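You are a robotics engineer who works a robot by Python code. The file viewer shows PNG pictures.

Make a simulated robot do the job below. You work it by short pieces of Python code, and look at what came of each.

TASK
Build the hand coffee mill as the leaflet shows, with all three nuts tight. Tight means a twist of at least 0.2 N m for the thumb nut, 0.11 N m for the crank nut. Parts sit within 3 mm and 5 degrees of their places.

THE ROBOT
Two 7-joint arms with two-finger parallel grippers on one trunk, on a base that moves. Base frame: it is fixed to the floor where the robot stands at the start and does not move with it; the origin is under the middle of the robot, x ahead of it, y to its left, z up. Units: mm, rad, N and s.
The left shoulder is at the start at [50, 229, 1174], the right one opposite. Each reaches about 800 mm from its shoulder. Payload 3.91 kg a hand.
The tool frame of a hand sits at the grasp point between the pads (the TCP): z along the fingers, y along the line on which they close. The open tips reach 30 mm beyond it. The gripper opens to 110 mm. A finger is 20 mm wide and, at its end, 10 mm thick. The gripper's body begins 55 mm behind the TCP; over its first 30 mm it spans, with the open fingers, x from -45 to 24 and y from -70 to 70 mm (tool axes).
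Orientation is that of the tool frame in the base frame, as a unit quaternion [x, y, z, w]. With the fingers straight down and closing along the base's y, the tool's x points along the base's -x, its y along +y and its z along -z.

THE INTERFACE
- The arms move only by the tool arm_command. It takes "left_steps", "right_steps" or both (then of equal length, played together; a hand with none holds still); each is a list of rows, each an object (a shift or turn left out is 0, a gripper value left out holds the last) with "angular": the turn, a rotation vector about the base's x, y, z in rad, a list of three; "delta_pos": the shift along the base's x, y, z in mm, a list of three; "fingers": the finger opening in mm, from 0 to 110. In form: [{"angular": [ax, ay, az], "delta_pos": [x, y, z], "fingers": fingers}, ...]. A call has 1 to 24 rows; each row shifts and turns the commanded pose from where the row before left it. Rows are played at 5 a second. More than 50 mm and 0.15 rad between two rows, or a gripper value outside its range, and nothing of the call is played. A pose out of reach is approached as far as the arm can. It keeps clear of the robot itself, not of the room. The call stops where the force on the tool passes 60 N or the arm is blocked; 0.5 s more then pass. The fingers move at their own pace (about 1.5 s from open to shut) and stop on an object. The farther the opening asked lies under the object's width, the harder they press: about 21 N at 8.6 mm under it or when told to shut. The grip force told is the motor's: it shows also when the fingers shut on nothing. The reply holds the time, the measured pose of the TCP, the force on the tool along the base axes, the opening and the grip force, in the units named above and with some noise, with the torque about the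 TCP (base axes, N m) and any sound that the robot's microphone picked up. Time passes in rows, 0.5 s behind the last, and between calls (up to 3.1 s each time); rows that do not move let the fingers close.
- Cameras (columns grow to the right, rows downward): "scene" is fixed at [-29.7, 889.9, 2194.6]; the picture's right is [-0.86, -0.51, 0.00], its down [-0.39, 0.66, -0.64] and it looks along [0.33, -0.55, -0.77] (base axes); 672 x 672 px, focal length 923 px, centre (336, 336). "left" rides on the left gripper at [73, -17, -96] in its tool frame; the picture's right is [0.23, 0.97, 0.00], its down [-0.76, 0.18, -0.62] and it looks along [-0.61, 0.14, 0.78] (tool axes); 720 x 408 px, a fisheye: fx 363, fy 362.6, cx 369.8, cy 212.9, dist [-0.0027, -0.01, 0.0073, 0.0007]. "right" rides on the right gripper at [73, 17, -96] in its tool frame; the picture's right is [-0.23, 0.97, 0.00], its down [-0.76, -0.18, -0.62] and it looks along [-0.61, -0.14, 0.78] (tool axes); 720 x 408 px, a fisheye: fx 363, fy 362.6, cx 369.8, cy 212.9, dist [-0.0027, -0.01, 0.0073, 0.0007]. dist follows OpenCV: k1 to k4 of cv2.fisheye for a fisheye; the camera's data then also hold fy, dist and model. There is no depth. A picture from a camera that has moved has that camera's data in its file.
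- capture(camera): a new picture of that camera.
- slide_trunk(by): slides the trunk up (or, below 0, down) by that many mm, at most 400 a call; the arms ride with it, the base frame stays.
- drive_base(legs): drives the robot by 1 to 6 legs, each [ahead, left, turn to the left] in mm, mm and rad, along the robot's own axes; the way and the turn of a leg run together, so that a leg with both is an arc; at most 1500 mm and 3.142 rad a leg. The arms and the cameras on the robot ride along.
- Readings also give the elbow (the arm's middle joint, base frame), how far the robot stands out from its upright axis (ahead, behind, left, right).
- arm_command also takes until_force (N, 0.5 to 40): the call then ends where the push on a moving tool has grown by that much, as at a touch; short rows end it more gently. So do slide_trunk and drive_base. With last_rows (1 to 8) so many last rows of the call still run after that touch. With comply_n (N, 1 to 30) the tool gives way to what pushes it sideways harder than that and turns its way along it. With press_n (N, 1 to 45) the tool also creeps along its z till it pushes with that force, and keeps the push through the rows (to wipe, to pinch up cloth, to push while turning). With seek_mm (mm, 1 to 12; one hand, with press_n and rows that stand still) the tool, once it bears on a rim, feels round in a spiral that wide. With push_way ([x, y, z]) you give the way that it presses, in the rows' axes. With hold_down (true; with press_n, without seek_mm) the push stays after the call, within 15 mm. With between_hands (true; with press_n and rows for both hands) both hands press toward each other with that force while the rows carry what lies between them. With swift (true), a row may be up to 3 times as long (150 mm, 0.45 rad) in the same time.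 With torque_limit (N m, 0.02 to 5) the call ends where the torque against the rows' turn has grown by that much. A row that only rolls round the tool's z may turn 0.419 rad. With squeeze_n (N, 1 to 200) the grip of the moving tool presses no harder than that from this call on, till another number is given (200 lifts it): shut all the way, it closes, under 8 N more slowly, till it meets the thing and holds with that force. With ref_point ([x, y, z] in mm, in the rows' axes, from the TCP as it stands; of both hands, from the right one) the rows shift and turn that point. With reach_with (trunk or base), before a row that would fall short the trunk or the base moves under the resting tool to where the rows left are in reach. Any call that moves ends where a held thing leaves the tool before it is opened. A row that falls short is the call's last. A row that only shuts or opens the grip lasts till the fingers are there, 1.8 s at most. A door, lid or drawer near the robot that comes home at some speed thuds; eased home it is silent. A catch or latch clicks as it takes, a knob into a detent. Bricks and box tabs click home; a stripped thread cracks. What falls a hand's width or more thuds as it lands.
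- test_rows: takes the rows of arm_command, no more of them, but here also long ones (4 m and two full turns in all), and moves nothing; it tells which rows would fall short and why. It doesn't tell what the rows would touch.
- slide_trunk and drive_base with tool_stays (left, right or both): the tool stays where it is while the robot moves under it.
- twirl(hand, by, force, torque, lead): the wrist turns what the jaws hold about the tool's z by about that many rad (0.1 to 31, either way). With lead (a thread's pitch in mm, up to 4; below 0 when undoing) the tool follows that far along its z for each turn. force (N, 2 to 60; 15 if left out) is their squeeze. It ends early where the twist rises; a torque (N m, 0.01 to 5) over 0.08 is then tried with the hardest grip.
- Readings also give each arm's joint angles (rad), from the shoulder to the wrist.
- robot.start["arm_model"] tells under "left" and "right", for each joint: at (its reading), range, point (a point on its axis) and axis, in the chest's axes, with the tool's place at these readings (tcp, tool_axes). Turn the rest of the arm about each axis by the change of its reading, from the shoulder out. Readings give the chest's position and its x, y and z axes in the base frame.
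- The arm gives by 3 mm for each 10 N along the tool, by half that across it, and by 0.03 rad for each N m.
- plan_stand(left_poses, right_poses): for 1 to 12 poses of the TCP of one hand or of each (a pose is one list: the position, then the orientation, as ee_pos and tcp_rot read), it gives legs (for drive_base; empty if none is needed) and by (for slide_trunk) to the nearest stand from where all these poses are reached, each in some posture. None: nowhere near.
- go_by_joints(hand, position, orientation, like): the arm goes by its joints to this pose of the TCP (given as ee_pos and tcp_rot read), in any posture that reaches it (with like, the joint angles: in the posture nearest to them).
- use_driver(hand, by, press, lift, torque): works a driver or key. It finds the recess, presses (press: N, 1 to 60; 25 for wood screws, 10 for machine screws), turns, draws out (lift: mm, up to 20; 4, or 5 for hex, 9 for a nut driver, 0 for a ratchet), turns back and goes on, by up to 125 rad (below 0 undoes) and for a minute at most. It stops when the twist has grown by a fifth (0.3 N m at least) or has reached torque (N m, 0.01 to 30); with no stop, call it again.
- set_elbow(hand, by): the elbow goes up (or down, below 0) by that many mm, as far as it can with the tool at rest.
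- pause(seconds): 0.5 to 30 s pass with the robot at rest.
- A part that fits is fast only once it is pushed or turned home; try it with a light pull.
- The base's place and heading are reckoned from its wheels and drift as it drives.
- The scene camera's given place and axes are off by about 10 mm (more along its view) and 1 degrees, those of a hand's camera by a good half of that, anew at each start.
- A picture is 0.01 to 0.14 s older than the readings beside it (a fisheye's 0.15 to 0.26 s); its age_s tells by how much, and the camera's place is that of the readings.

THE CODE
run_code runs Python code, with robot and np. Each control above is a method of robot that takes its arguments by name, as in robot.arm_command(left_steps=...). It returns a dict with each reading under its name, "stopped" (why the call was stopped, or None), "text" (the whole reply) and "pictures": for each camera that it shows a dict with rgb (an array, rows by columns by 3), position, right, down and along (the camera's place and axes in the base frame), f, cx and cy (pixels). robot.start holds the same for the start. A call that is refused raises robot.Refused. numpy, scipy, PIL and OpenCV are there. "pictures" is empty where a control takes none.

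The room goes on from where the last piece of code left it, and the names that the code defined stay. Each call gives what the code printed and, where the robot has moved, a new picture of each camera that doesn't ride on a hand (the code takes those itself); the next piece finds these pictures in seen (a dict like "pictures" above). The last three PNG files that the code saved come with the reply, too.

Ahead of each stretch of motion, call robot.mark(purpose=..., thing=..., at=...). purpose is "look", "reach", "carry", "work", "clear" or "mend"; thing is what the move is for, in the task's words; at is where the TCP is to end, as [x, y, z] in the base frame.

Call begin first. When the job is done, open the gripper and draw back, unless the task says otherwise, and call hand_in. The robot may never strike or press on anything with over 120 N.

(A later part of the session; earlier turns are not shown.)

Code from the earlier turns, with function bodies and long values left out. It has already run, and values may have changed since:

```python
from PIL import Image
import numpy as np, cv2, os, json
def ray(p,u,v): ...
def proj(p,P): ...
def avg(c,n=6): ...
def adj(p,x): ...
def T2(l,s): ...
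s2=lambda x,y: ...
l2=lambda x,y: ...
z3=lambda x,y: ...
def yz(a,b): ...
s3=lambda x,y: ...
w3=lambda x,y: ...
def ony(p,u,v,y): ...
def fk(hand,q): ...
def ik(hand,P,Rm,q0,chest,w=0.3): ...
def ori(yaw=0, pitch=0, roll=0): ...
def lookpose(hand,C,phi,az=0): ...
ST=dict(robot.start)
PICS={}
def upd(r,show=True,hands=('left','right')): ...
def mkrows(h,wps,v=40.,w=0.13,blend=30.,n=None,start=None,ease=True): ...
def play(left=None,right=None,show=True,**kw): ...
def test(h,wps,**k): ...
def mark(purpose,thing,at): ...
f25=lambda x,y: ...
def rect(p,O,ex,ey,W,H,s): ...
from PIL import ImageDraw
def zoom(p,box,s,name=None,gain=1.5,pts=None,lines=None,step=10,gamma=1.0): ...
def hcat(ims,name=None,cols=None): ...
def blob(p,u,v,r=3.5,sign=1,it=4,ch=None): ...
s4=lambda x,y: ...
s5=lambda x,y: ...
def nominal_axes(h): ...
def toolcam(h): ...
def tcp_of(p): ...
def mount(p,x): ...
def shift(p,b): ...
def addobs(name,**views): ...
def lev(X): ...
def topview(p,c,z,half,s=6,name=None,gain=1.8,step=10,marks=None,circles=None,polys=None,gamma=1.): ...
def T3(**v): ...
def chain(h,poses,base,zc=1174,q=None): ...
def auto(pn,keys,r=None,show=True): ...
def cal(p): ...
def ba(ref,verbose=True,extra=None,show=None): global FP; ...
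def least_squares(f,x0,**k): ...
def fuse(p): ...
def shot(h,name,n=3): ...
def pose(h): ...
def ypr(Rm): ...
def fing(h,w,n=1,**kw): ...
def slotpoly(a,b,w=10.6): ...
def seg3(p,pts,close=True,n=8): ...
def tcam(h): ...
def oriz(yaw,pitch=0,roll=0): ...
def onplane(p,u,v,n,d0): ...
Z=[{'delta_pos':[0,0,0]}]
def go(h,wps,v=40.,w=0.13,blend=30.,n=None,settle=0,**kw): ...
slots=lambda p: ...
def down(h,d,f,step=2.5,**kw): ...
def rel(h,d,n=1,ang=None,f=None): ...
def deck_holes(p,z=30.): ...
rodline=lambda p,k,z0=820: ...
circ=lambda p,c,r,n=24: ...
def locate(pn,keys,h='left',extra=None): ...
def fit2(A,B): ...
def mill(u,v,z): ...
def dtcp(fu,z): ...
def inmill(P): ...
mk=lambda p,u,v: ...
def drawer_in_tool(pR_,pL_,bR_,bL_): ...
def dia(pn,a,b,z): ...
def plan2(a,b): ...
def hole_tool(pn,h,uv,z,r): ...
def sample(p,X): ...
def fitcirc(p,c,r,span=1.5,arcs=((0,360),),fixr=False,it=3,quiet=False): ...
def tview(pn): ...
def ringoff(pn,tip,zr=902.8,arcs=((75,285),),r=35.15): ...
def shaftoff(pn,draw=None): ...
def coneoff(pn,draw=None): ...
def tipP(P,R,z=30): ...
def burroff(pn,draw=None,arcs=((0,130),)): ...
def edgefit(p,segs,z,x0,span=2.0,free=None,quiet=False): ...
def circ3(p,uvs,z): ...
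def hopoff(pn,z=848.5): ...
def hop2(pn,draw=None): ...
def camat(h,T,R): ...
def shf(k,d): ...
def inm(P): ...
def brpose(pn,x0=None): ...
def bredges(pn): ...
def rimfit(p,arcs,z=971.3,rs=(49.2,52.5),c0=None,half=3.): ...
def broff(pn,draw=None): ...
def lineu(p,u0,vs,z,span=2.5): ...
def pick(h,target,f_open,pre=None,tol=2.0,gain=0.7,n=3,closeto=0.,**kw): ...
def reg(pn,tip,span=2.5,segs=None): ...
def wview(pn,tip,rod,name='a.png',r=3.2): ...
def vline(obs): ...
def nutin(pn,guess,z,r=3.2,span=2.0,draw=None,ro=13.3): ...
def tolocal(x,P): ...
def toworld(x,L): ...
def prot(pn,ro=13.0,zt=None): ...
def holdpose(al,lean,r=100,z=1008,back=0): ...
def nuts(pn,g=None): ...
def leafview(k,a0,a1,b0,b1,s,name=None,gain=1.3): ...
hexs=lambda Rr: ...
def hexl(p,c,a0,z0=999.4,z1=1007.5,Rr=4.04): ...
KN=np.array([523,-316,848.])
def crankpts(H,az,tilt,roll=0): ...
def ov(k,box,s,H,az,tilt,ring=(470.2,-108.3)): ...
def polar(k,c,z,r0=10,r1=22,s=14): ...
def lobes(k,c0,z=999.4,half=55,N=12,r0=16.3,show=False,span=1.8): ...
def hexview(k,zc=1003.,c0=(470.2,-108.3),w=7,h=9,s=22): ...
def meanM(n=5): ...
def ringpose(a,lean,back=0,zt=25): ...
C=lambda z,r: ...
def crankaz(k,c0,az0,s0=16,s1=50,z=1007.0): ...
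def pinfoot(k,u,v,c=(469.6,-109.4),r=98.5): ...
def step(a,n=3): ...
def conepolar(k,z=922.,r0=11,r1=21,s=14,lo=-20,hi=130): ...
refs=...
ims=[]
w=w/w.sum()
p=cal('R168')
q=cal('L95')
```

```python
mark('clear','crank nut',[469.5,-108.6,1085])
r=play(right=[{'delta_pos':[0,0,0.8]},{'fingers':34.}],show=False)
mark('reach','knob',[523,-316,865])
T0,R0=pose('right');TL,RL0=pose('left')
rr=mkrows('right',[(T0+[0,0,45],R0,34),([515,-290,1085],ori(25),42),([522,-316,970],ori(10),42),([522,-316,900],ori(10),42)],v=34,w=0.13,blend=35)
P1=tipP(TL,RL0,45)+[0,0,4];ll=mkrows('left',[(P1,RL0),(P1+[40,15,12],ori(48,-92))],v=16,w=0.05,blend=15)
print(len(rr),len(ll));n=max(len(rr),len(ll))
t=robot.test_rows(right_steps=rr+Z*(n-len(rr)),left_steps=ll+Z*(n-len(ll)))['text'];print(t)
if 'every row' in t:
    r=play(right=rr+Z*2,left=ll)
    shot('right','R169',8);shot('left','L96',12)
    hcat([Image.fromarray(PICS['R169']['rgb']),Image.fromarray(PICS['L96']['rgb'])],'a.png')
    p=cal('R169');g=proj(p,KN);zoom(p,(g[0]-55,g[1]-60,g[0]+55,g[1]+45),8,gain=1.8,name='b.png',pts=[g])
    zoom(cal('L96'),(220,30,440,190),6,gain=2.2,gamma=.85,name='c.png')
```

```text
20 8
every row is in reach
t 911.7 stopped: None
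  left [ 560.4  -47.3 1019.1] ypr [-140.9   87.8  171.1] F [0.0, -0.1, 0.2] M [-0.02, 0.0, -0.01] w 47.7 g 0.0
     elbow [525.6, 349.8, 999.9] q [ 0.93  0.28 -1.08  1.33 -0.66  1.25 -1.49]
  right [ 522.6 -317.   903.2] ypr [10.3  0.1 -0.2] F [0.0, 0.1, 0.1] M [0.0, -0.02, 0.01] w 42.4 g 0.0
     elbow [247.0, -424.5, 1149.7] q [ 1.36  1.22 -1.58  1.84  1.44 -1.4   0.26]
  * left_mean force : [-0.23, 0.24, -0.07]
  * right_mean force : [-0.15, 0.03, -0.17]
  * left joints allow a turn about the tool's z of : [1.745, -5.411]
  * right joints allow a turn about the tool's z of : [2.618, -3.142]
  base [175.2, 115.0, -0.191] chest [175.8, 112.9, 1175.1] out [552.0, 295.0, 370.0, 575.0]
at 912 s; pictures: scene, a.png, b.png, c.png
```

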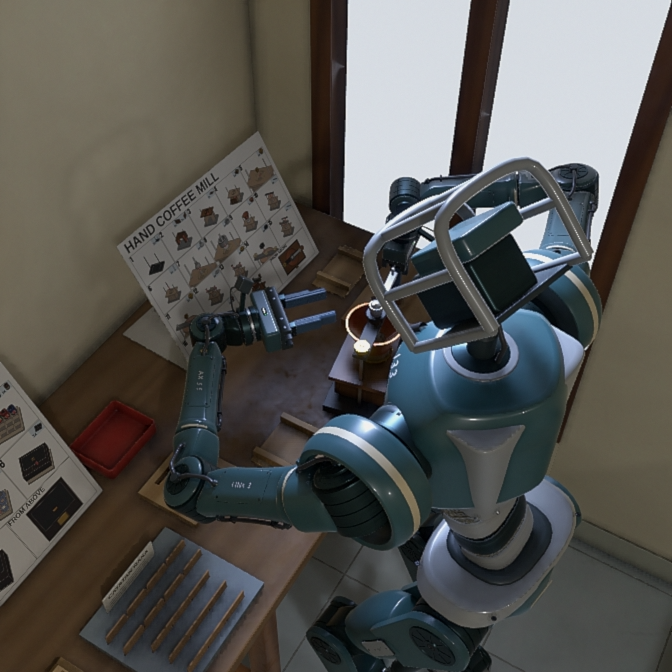

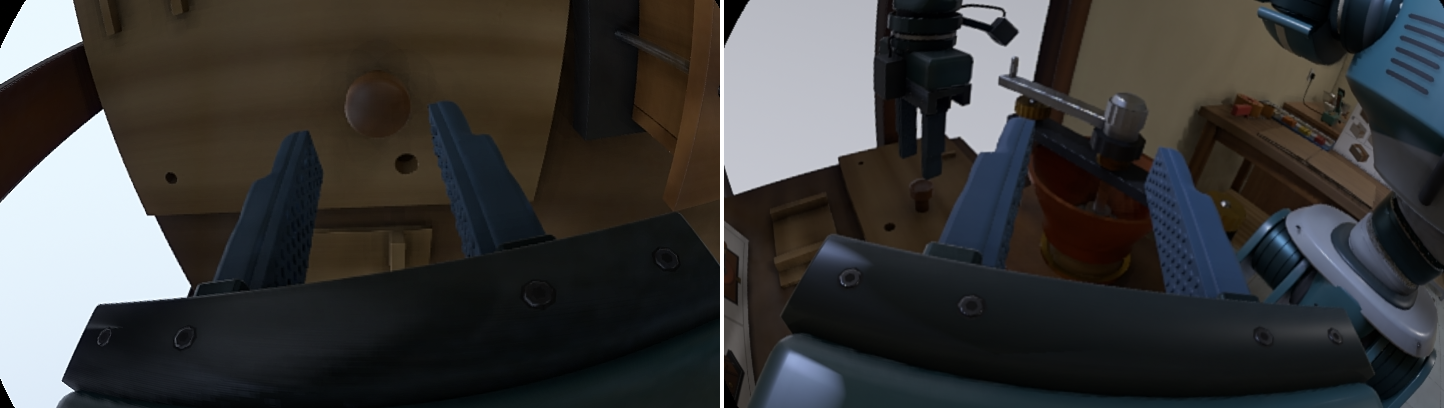

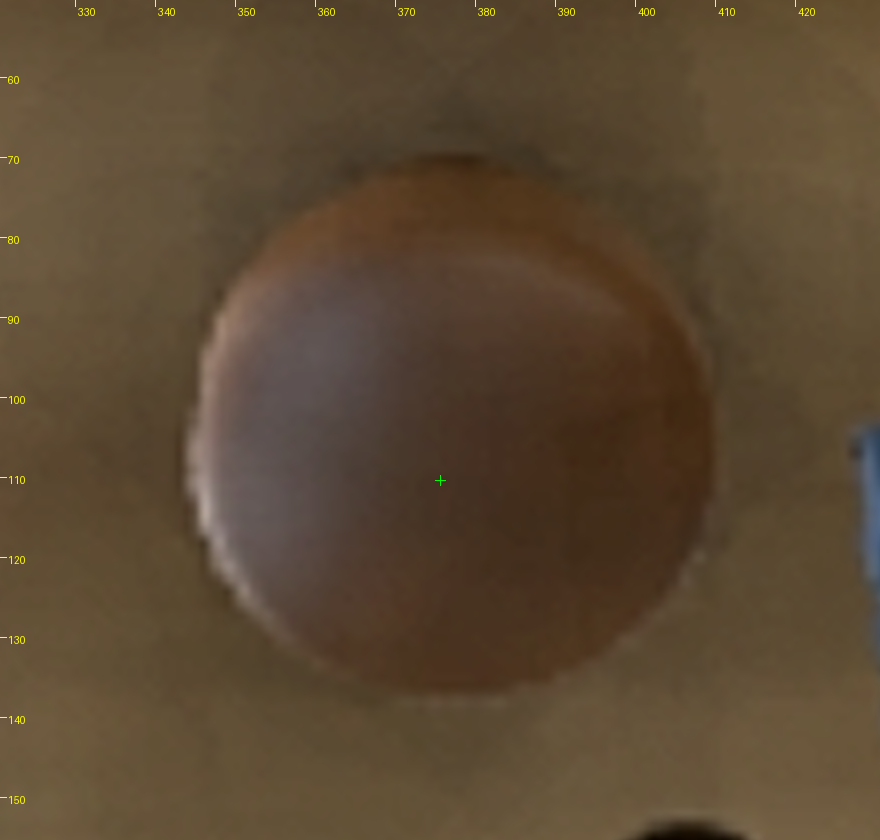

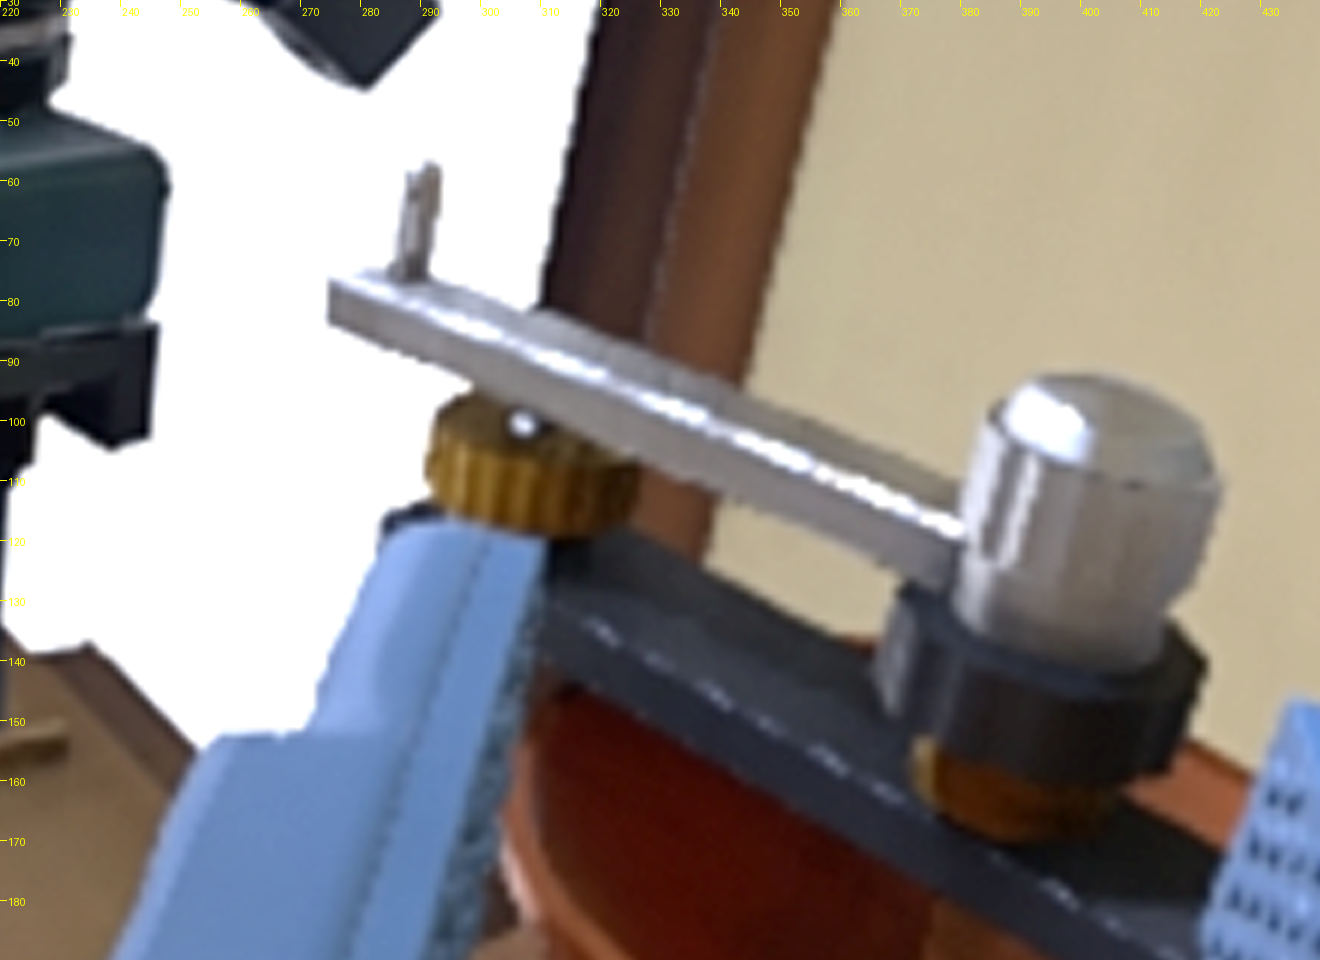

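```python
p=cal('R169');ck,rk=fitcirc(p,[521.8,-315.6,845],14.3,span=1.5,arcs=((-90,110),));print(p['T'])
def kn(q,c,z0=816.7): return [circ(q,np.r_[c[:2],z0+z],r_) for z,r_ in ((0,7.8),(18.5,13.5),(28.5,14.3))]
ims=[]
for k,h in (('R169',45),('R113',45),('R114',50),('L96',25)):
    q=cal(k);g=proj(q,np.r_[ck[:2],834]);ims.append(zoom(q,(g[0]-h,g[1]-h,g[0]+h,g[1]+h),235/h,gain=2.2,lines=kn(q,ck)))
hcat(ims,'a.png')
```

```text
circle [ 523.28 -315.39  845.  ] r 14.45 n 50 med 0.08
[ 523.5  -317.29  903.95]
at 912 s; pictures: a.png
```

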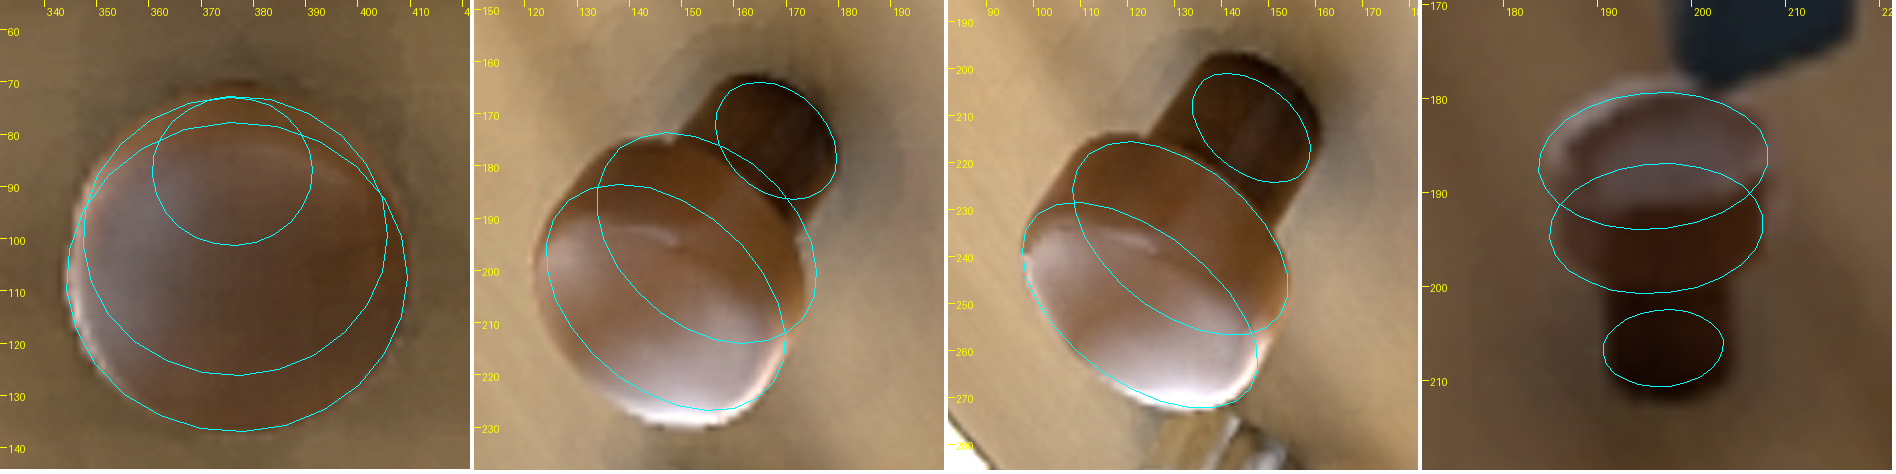

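```python
d=np.array([0.0,0.9,-33.5])
r=play(right=rel('right',d*0.75,3)+rel('right',d*0.25,2)+Z*2,show=False)
shot('right','R170',6);p=cal('R170');ck,rk=fitcirc(p,[523,-315.6,846],14.4,span=2,arcs=((-90,110),));print(p['T'],'knob-TCP',ck-p['T'])
e=np.clip((ck-p['T'])*[1,1,0],-2,2)*0.7;e[2]=np.clip(864.5-p['T'][2],-8,0)
r=play(right=rel('right',e,2)+[{'fingers':0.}]+Z*2)
shot('right','R171',8);shot('left','L97',8);p=cal('R171');ck,rk=fitcirc(p,np.r_[p['T'][:2],846],14.4,span=2,arcs=((-50,70),));print(p['T'],'in tool',p['R'].inv().apply(ck-p['T']))
q=cal('L97');g=proj(q,np.r_[ck[:2],840])
hcat([zoom(p,(300,80,450,230),5,gain=2,lines=kn(p,ck)),zoom(q,(g[0]-30,g[1]-35,g[0]+30,g[1]+25),12,gain=2.5,lines=kn(q,ck))],'a.png')
```

```text
circle [ 523.06 -313.63  846.  ] r 14.28 n 50 med 0.09
[ 523.73 -315.27  867.91] knob-TCP [ -0.66   1.65 -21.91]
t 914.8 stopped: None
  right [ 522.4 -314.5  864.4] ypr [10.3  0.1 -0.2] F [-0.4, 0.0, -0.9] M [0.01, 0.01, 0.02] w 27.2 g 21.0
     elbow [254.5, -421.4, 1137.0] q [ 1.28  1.19 -1.61  1.8   1.39 -1.31  0.27]
  * left_mean force : [0.0, -0.22, -0.26]
  * right_mean force : [0.01, -0.01, 0.2]
  * right joints allow a turn about the tool's z of : [2.618, -3.142]
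  base [175.2, 115.0, -0.191] chest [175.8, 112.9, 1175.1] out [552.0, 295.0, 370.0, 571.0]
circle [ 523.5  -315.71  846.  ] r 14.04 n 30 med 0.05
[ 523.19 -315.32  864.57] in tool [-0.26 -0.36 18.57]
at 915 s; pictures: scene, a.png
```

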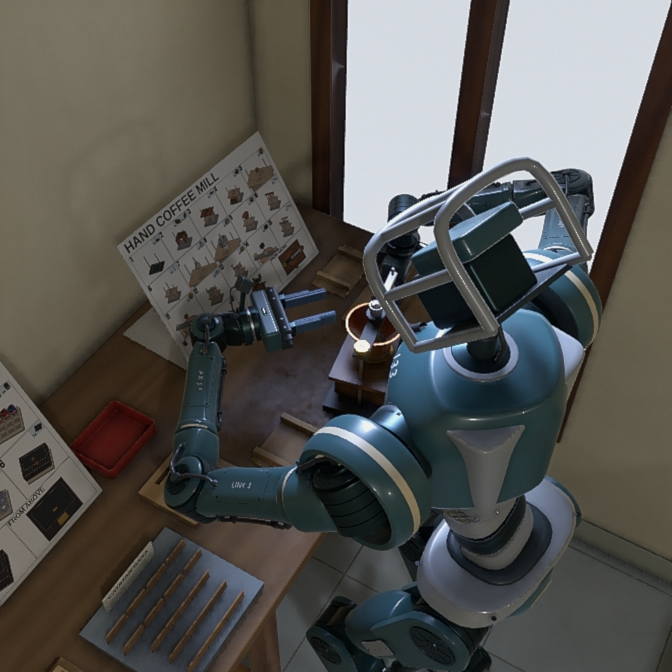

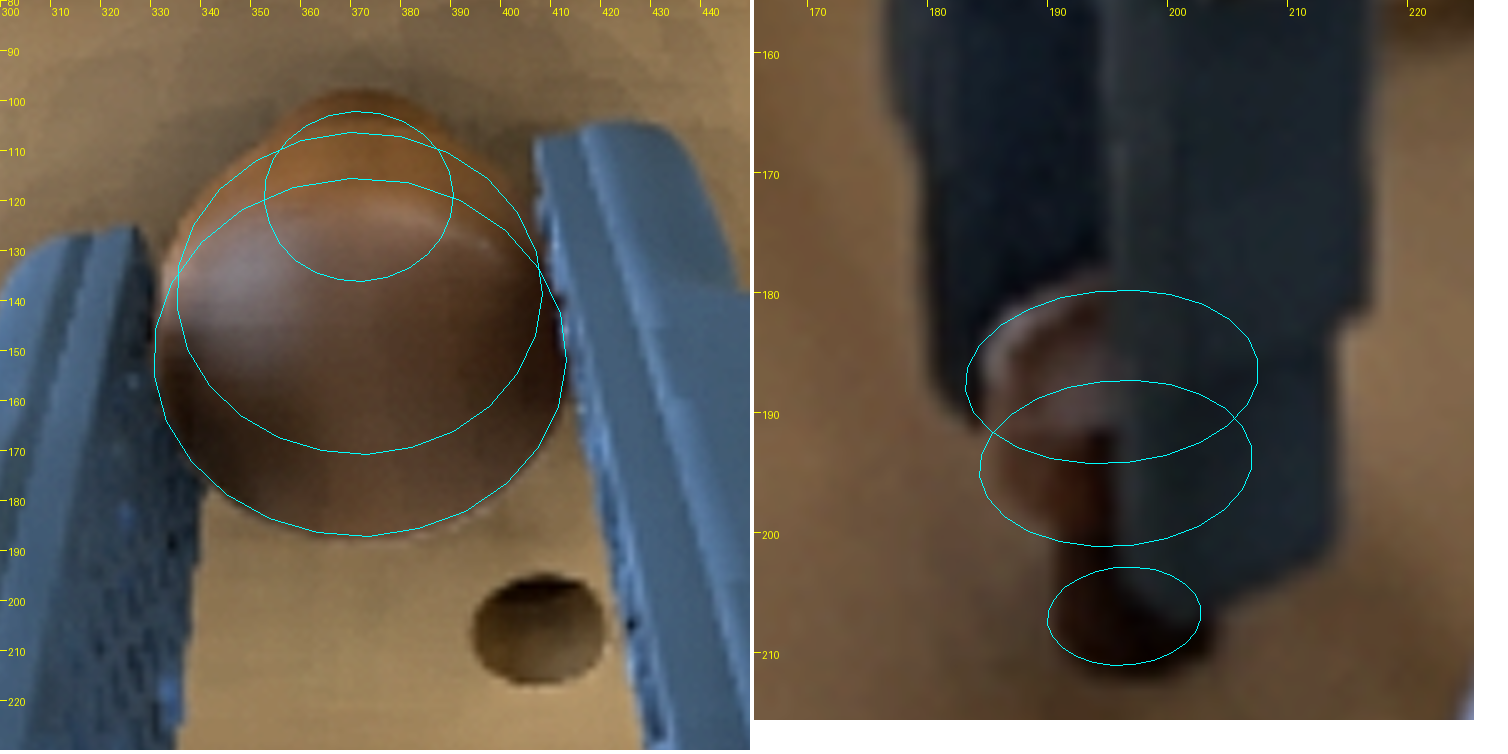

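```python
mark('carry','knob',[488.5,-206.9,1053])
rr=mkrows('right',[([520,-308,1085],ori(10)),([488.7,-206.9,1098],ori(10)),([488.7,-206.9,1085],ori(10))],v=32,w=0.13,blend=35)
t=robot.test_rows(right_steps=rr)['text'];print(len(rr),t)
if 'every row' in t:
    r=play(right=rr+Z*3)
    shot('right','R172',12);shot('left','L98',12)
    p=cal('R172');q=cal('L98');print(p['T'],ypr(p['R']))
    Image.fromarray(p['rgb']).resize((1440,816),Image.LANCZOS).save('a.png')
    zoom(p,(320,55,450,200),7,gain=1.8,name='b.png')
    zoom(q,(255,0,335,110),9,gain=1.8,name='c.png',step=5)
```

```text
12 every row is in reach
t 917.9 stopped: None
  right [ 487.3 -204.5 1085.7] ypr [ 9.8  0.  -0.2] F [0.2, 0.8, 0.1] M [-0.02, -0.02, 0.02] w 27.2 g 20.6
     elbow [283.9, -412.9, 1203.4] q [ 1.7   1.1  -1.37  2.13  1.79 -1.81  0.7 ]
  * left_mean force : [0.02, -0.02, -0.03]
  * right_mean force : [-0.03, -0.15, -0.28]
  * right joints allow a turn about the tool's z of : [2.269, -3.665]
  base [175.2, 115.0, -0.191] chest [177.2, 113.1, 1176.4] out [552.0, 295.0, 370.0, 560.0]
[ 487.33 -204.82 1085.48] [ 9.74  0.02 -0.24]
at 918 s; pictures: scene, a.png, b.png, c.png
```

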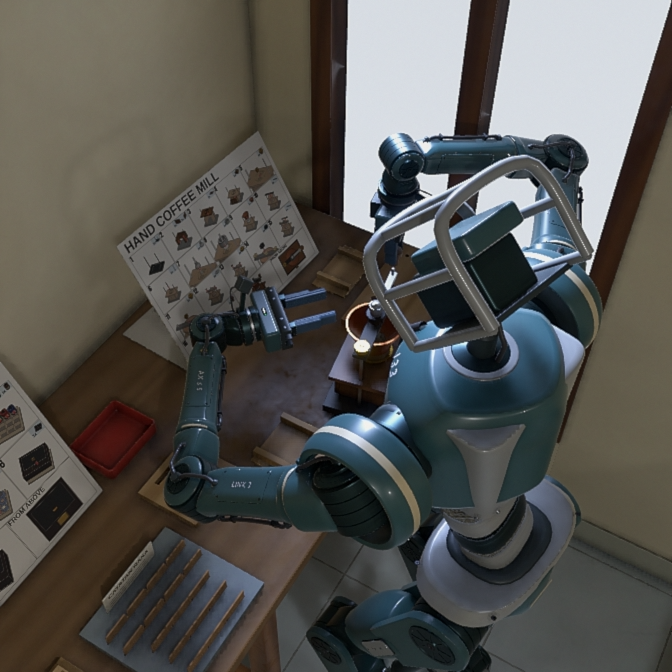

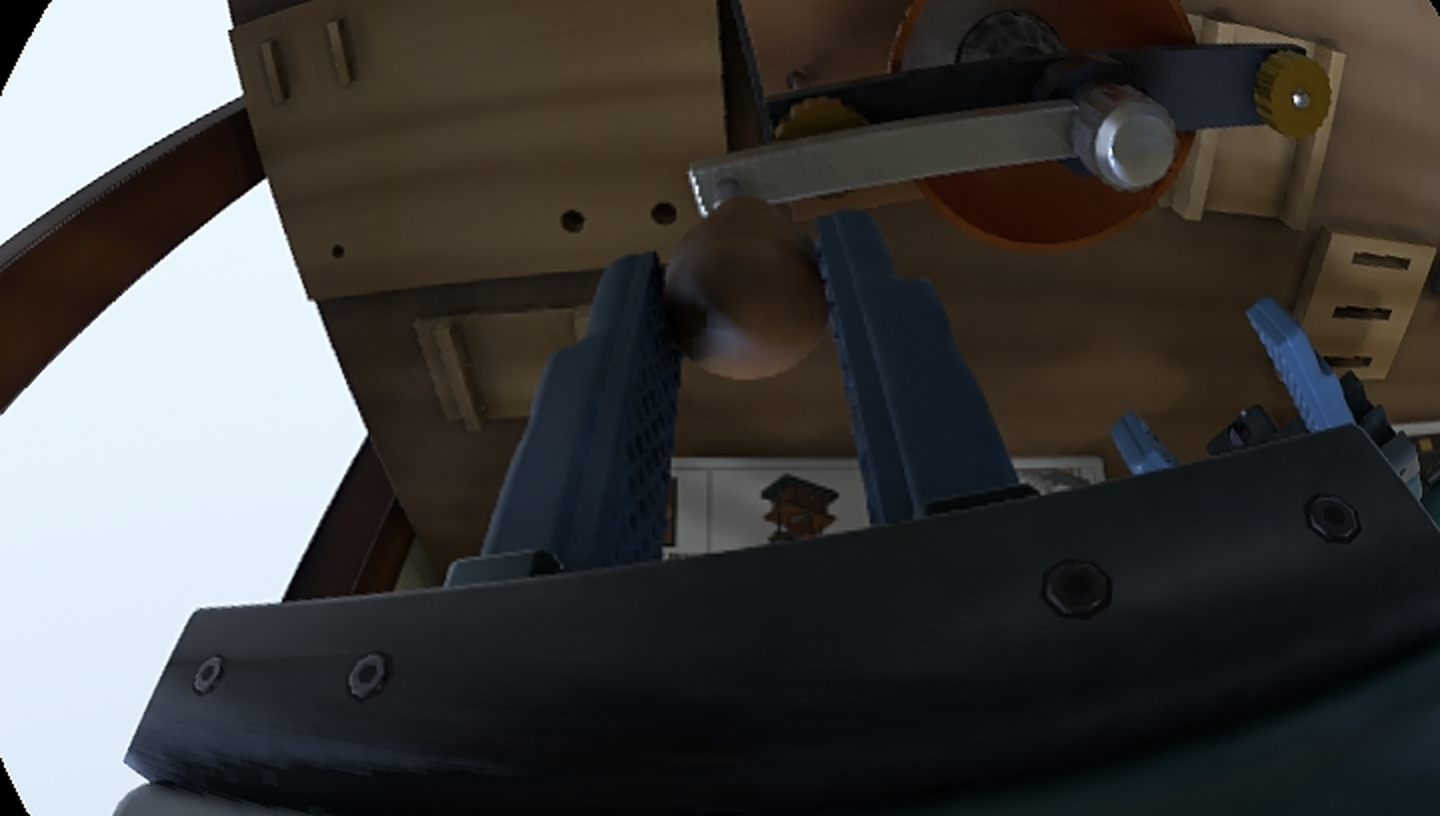

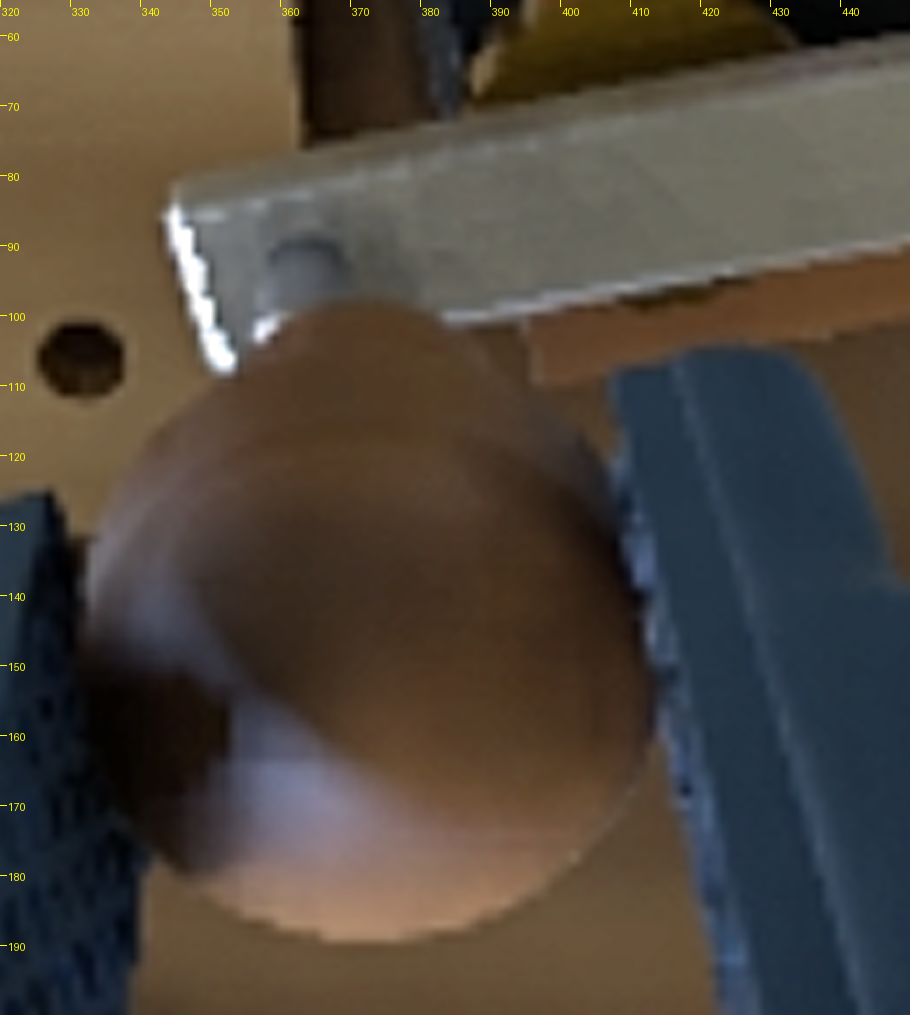

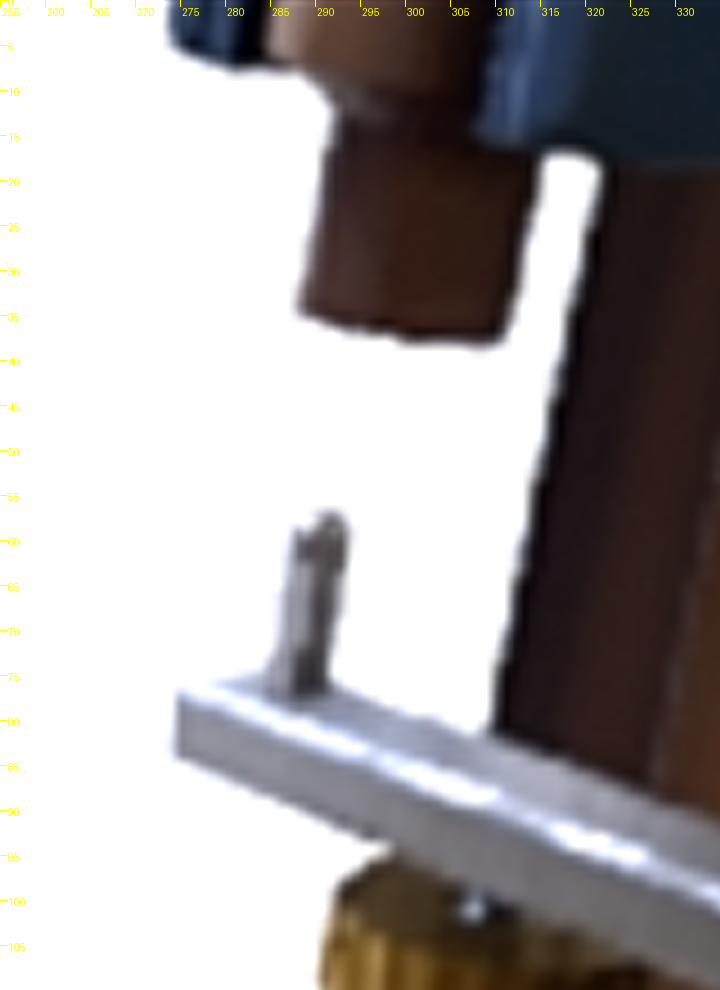

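```python
PF,e1=T3(R172=(363.7,94.0),L98=(288.1,75.6));print('pin foot',PF,e1)
zb=p['T'][2]-47.8
def stemfit(k,r=8.7):
    p=cal(k);return fitcirc(p,np.r_[p['T'][:2],p['T'][2]-47.8],r,span=1.2,arcs=((140,220),),fixr=True)[0]
# stem radius from the left picture
a=ray(q,288.3,34.3)[1];b=ray(q,311.8,36.3)[1];D=np.linalg.norm(q['position']-np.r_[p['T'][:2],zb]);rs=D*np.arccos(a@b/np.linalg.norm(a)/np.linalg.norm(b))/2;print('stem r',rs)
cs=stemfit('R172',rs+0.2);uvs=proj(p,cs);print(cs,uvs)
KS,e2=T3(R172=tuple(uvs),L98=(300.05,35.3));print('stem bottom',KS,e2,'in tool',p['R'].inv().apply(KS-p['T']))
o,d=ray(q,290.5,58.6);t_=((PF[:2]-o[:2])@d[:2])/(d[:2]@d[:2]);print('pin top (left ray)',o+t_*d)
o,d=ray(q,288.1,75.6);t_=((PF[:2]-o[:2])@d[:2])/(d[:2]@d[:2]);print('pin foot (left ray)',o+t_*d)
o,d=ray(q,300.05,35.3);t_=((KS[:2]-o[:2])@d[:2])/(d[:2]@d[:2]);print('stem (left ray)',o+t_*d)
print('nut cap',fitcirc(p,[470.5,-110,1024.5],8.9,span=2,quiet=True),'left nut',fitcirc(p,[456.3,-35,992.7],13.25,span=2.5,quiet=True))
x=edgefit(p,[((20,6.2),(80,6.2)),((100,-6.2),(20,-6.2)),((106.5,-5),(106.5,5))],1005.,[470.5,-110,np.radians(-79.5)],span=2.)
```

```text
pin foot [ 488.3 -209.  1004.2] [0.2, 0.2]
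stem r 8.438838489419501
circle [ 486.62 -204.92 1037.68] r 8.64 n 20 med 0.05
[ 486.62 -204.92 1037.68] [372.25 117.3 ]
stem bottom [ 486.9 -204.9 1036.8] [0.1, 0.1] in tool [ 0.43  0.19 48.68]
pin top (left ray) [ 488.43 -209.09 1017.6 ]
pin foot (left ray) [ 488.13 -208.89 1004.09]
stem (left ray) [ 486.78 -204.82 1036.77]
nut cap (array([ 470.62, -111.24, 1024.5 ]), 9.091719334462711) left nut (array([456.19, -35.63, 992.7 ]), 13.159477115905492)
fit [ 472.29 -110.99] yaw -81.19 res [-0.27, -0.32, 0.03]
at 918 s; pictures: none, as the robot has not moved
```

```python
KT2=np.array([0.43,0.19,48.5])
def knoboff(kr,kl):
    p=cal(kr);q=cal(kl)
    x=edgefit(p,[((60,6.2),(105,6.2)),((105,-6.2),(60,-6.2)),((106.5,-5),(106.5,5))],1004.5,[470.6,-111,np.radians(-79.8)],span=2.,quiet=True)
    pin=x[:2]+np.array([np.cos(x[2]),np.sin(x[2])])*99.3
    st=p['T']+p['R'].apply(KT2);print('pin',pin.round(2),'stem',st.round(2),'off',(pin-st[:2]).round(2));return pin-st[:2]
print('reference');o0=knoboff('R172','L98')
r=play(right=rel('right',[0.7,-3.2,-13.5],4)+Z*3,show=False)
shot('right','R173',10);shot('left','L99',12);o1=knoboff('R173','L99')
q=cal('L99');P_=np.array([488.4,-209.4,1018.5])
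hcat([zoom(cal('R173'),(325,65,425,150),8,gain=2),zoom(q,(265,20,325,95),9,gain=1.8,step=5,lines=[seg3(q,[P_,P_+[0,0,25]],close=False)])],'a.png')
```

```text
reference
pin [ 487.95 -209.09] stem [ 486.9  -204.9  1036.98] off [ 1.05 -4.19]
pin [ 489.14 -208.25] stem [ 488.55 -209.84 1022.85] off [0.59 1.59]
at 919 s; pictures: scene, a.png
```

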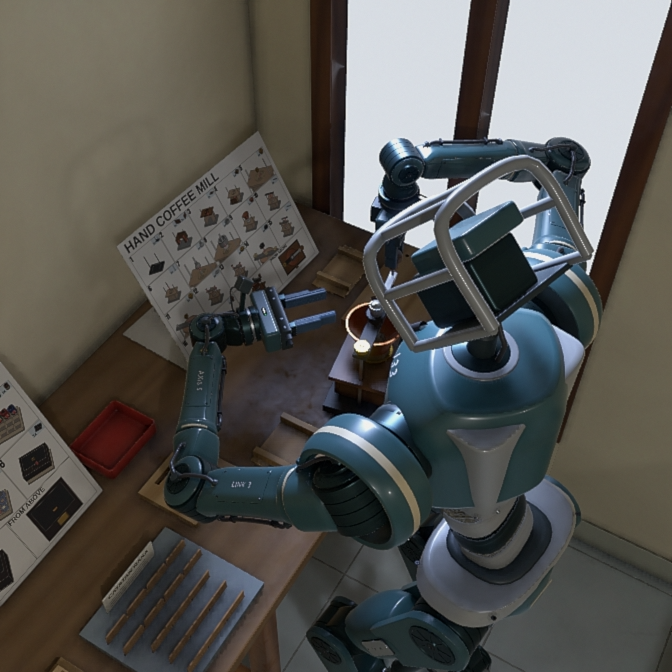

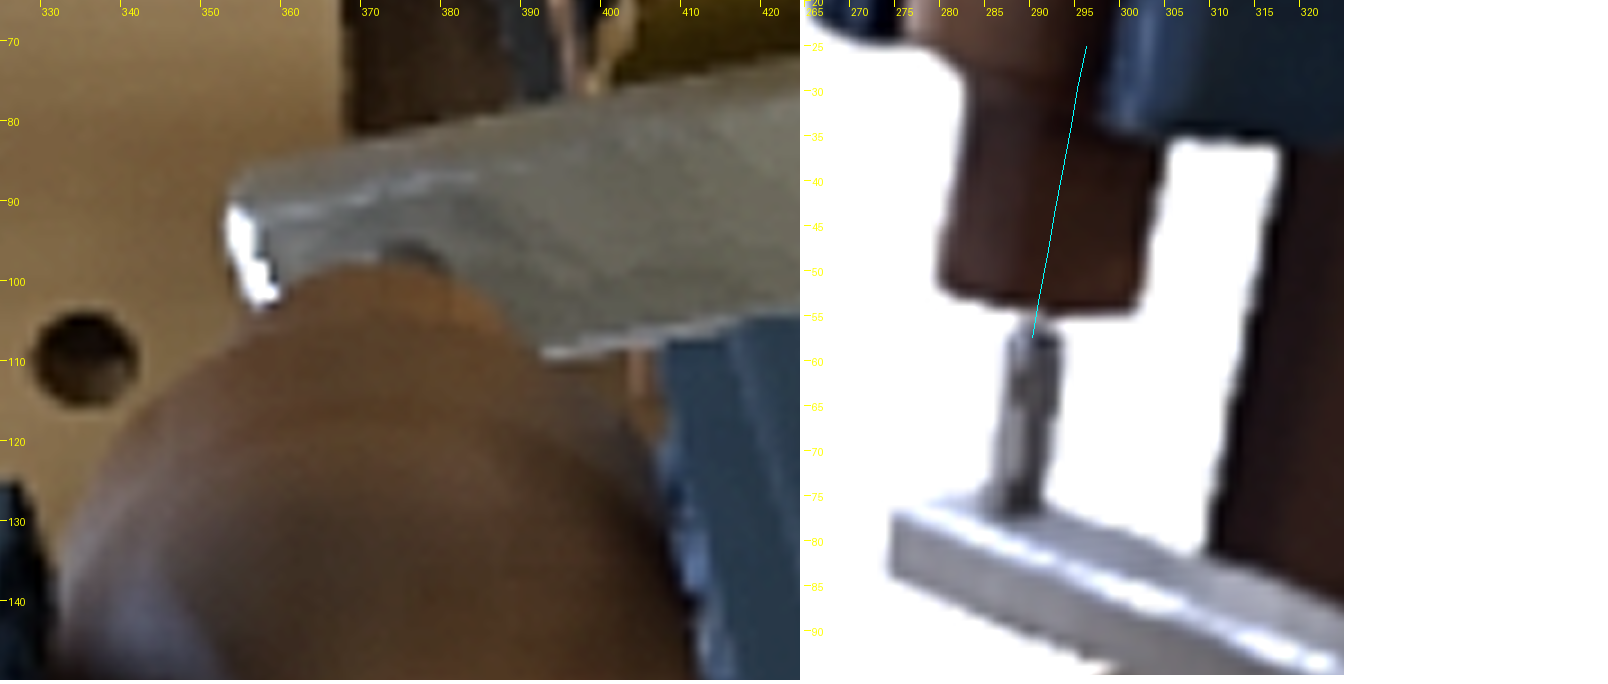

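```python
r=play(right=rel('right',[0.55,1.3,-1.2],2)+Z*3,show=False)
shot('right','R174',10);shot('left','L100',12);o1=knoboff('R174','L100')
q=cal('L100')
hcat([zoom(cal('R174'),(325,65,425,150),8,gain=2),zoom(q,(265,20,325,95),9,gain=1.8,step=5,lines=[seg3(q,[P_,P_+[0,0,25]],close=False)])],'a.png')
```

```text
pin [ 489.48 -207.78] stem [ 489.99 -208.74 1021.1 ] off [-0.51  0.96]
at 921 s; pictures: scene, a.png
```

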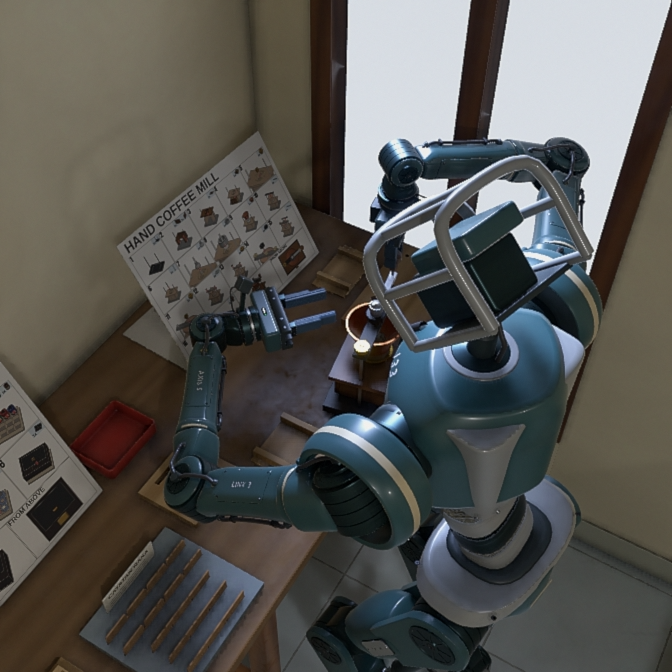

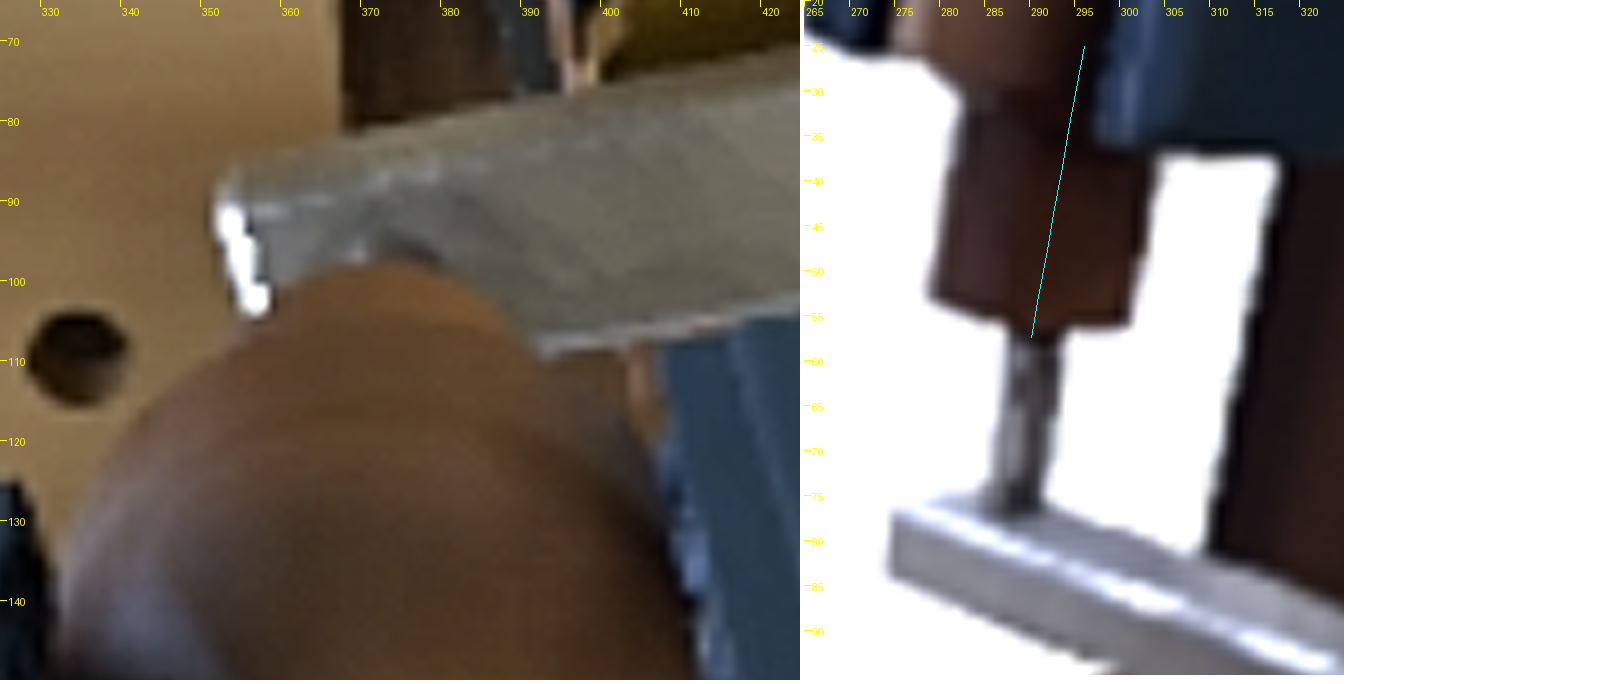

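```python
r=play(right=[{'delta_pos':[-0.3,0.7,-0.6]}]+Z+rel('right',[0,0,-18],12),until_force=2.5)
shot('right','R175',8);shot('left','L101',10);o1=knoboff('R175','L101')
hcat([zoom(cal('R175'),(325,65,425,150),8,gain=2),zoom(cal('L101'),(255,20,335,120),7,gain=1.8,step=5)],'a.png')
```

```text
t 924.4 stopped: stopped in row 14 (right hand): the force on the tool changed by as much as was asked; the commanded pose now lies on the row's line, as far along as the tool got
  right [ 488.2 -207.8 1052.1] ypr [ 9.8  0.  -0.2] F [0.5, 0.6, 1.3] M [0.01, -0.03, 0.02] w 27.2 g 21.2
     elbow [281.3, -415.4, 1190.2] q [ 1.62  1.12 -1.4   2.15  1.71 -1.74  0.68]
  * right joints allow a turn about the tool's z of : [2.269, -3.665]
  * stopped in row 14 (right hand) : the force on the tool changed by as much as was asked; the commanded pose now lies on the row's line, as far along as the tool got
  base [175.2, 115.0, -0.191] chest [177.1, 113.3, 1176.4] out [552.0, 295.0, 370.0, 563.0]
pin [ 488.6 -208.9] stem [ 488.5  -208.21 1003.58] off [ 0.09 -0.69]
at 924 s; pictures: scene, a.png
```

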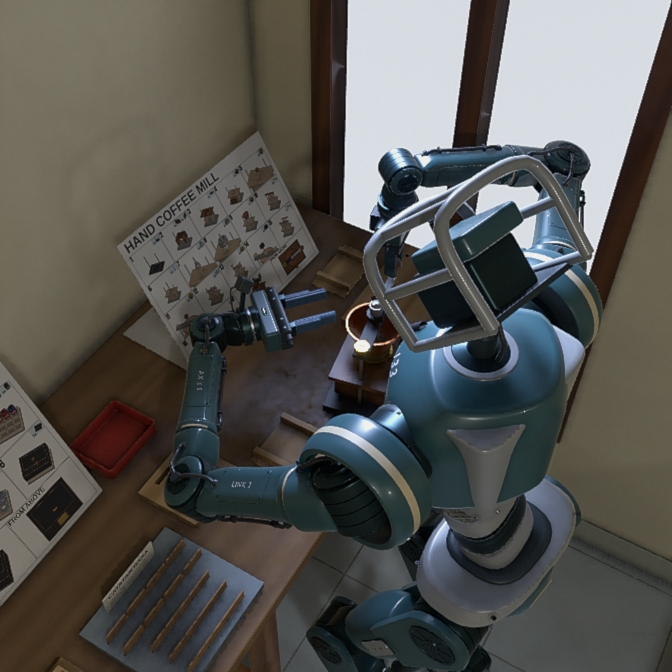

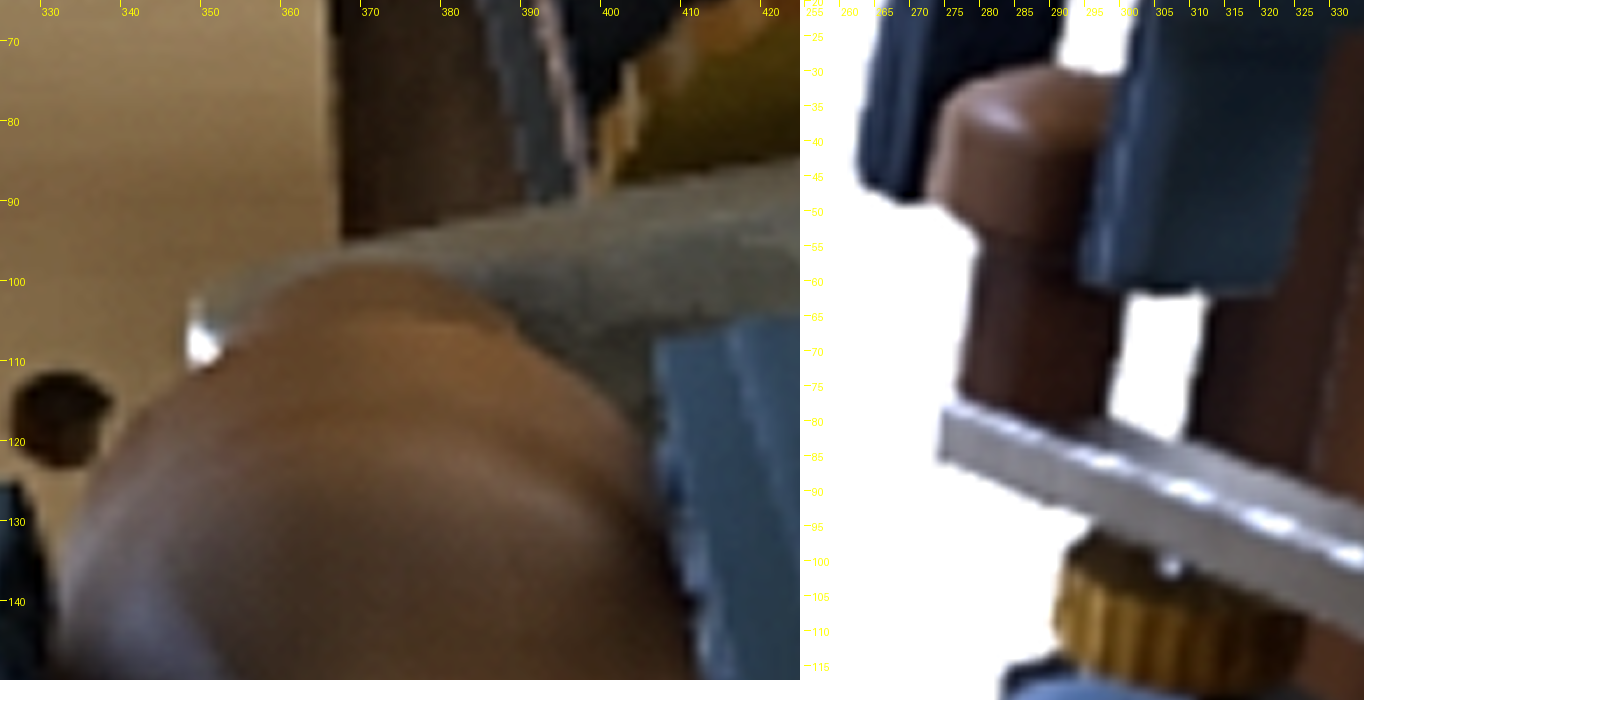

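```python
mark('work','knob',[488.4,-208,1050])
r=play(right=Z*8,press_n=10.)
shot('right','R176',8);shot('left','L102',10);print(PICS['R176']['T'])
hcat([zoom(cal('L101'),(255,20,435,180),5,gain=1.8,step=10),zoom(cal('L102'),(255,20,435,180),5,gain=1.8,step=10)],'a.png')
```

```text
t 926.3 stopped: None
  right [ 489.8 -208.9 1048.9] ypr [ 9.8 -0.2 -0.2] F [0.8, -1.6, 12.6] M [0.01, 0.05, 0.02] w 27.2 g 21.1
     elbow [280.9, -416.6, 1189.6] q [ 1.62  1.12 -1.4   2.15  1.7  -1.74  0.68]
  * left_mean force : [-0.02, -0.08, -0.02]
  * right_mean force : [-0.2, -1.34, 7.71]
  * right joints allow a turn about the tool's z of : [2.269, -3.665]
  * heard : snap
  base [175.2, 115.0, -0.191] chest [176.7, 113.5, 1176.4] out [552.0, 295.0, 370.0, 563.0]
[ 490.42 -208.89 1049.04]
at 926 s; pictures: scene, a.png
```

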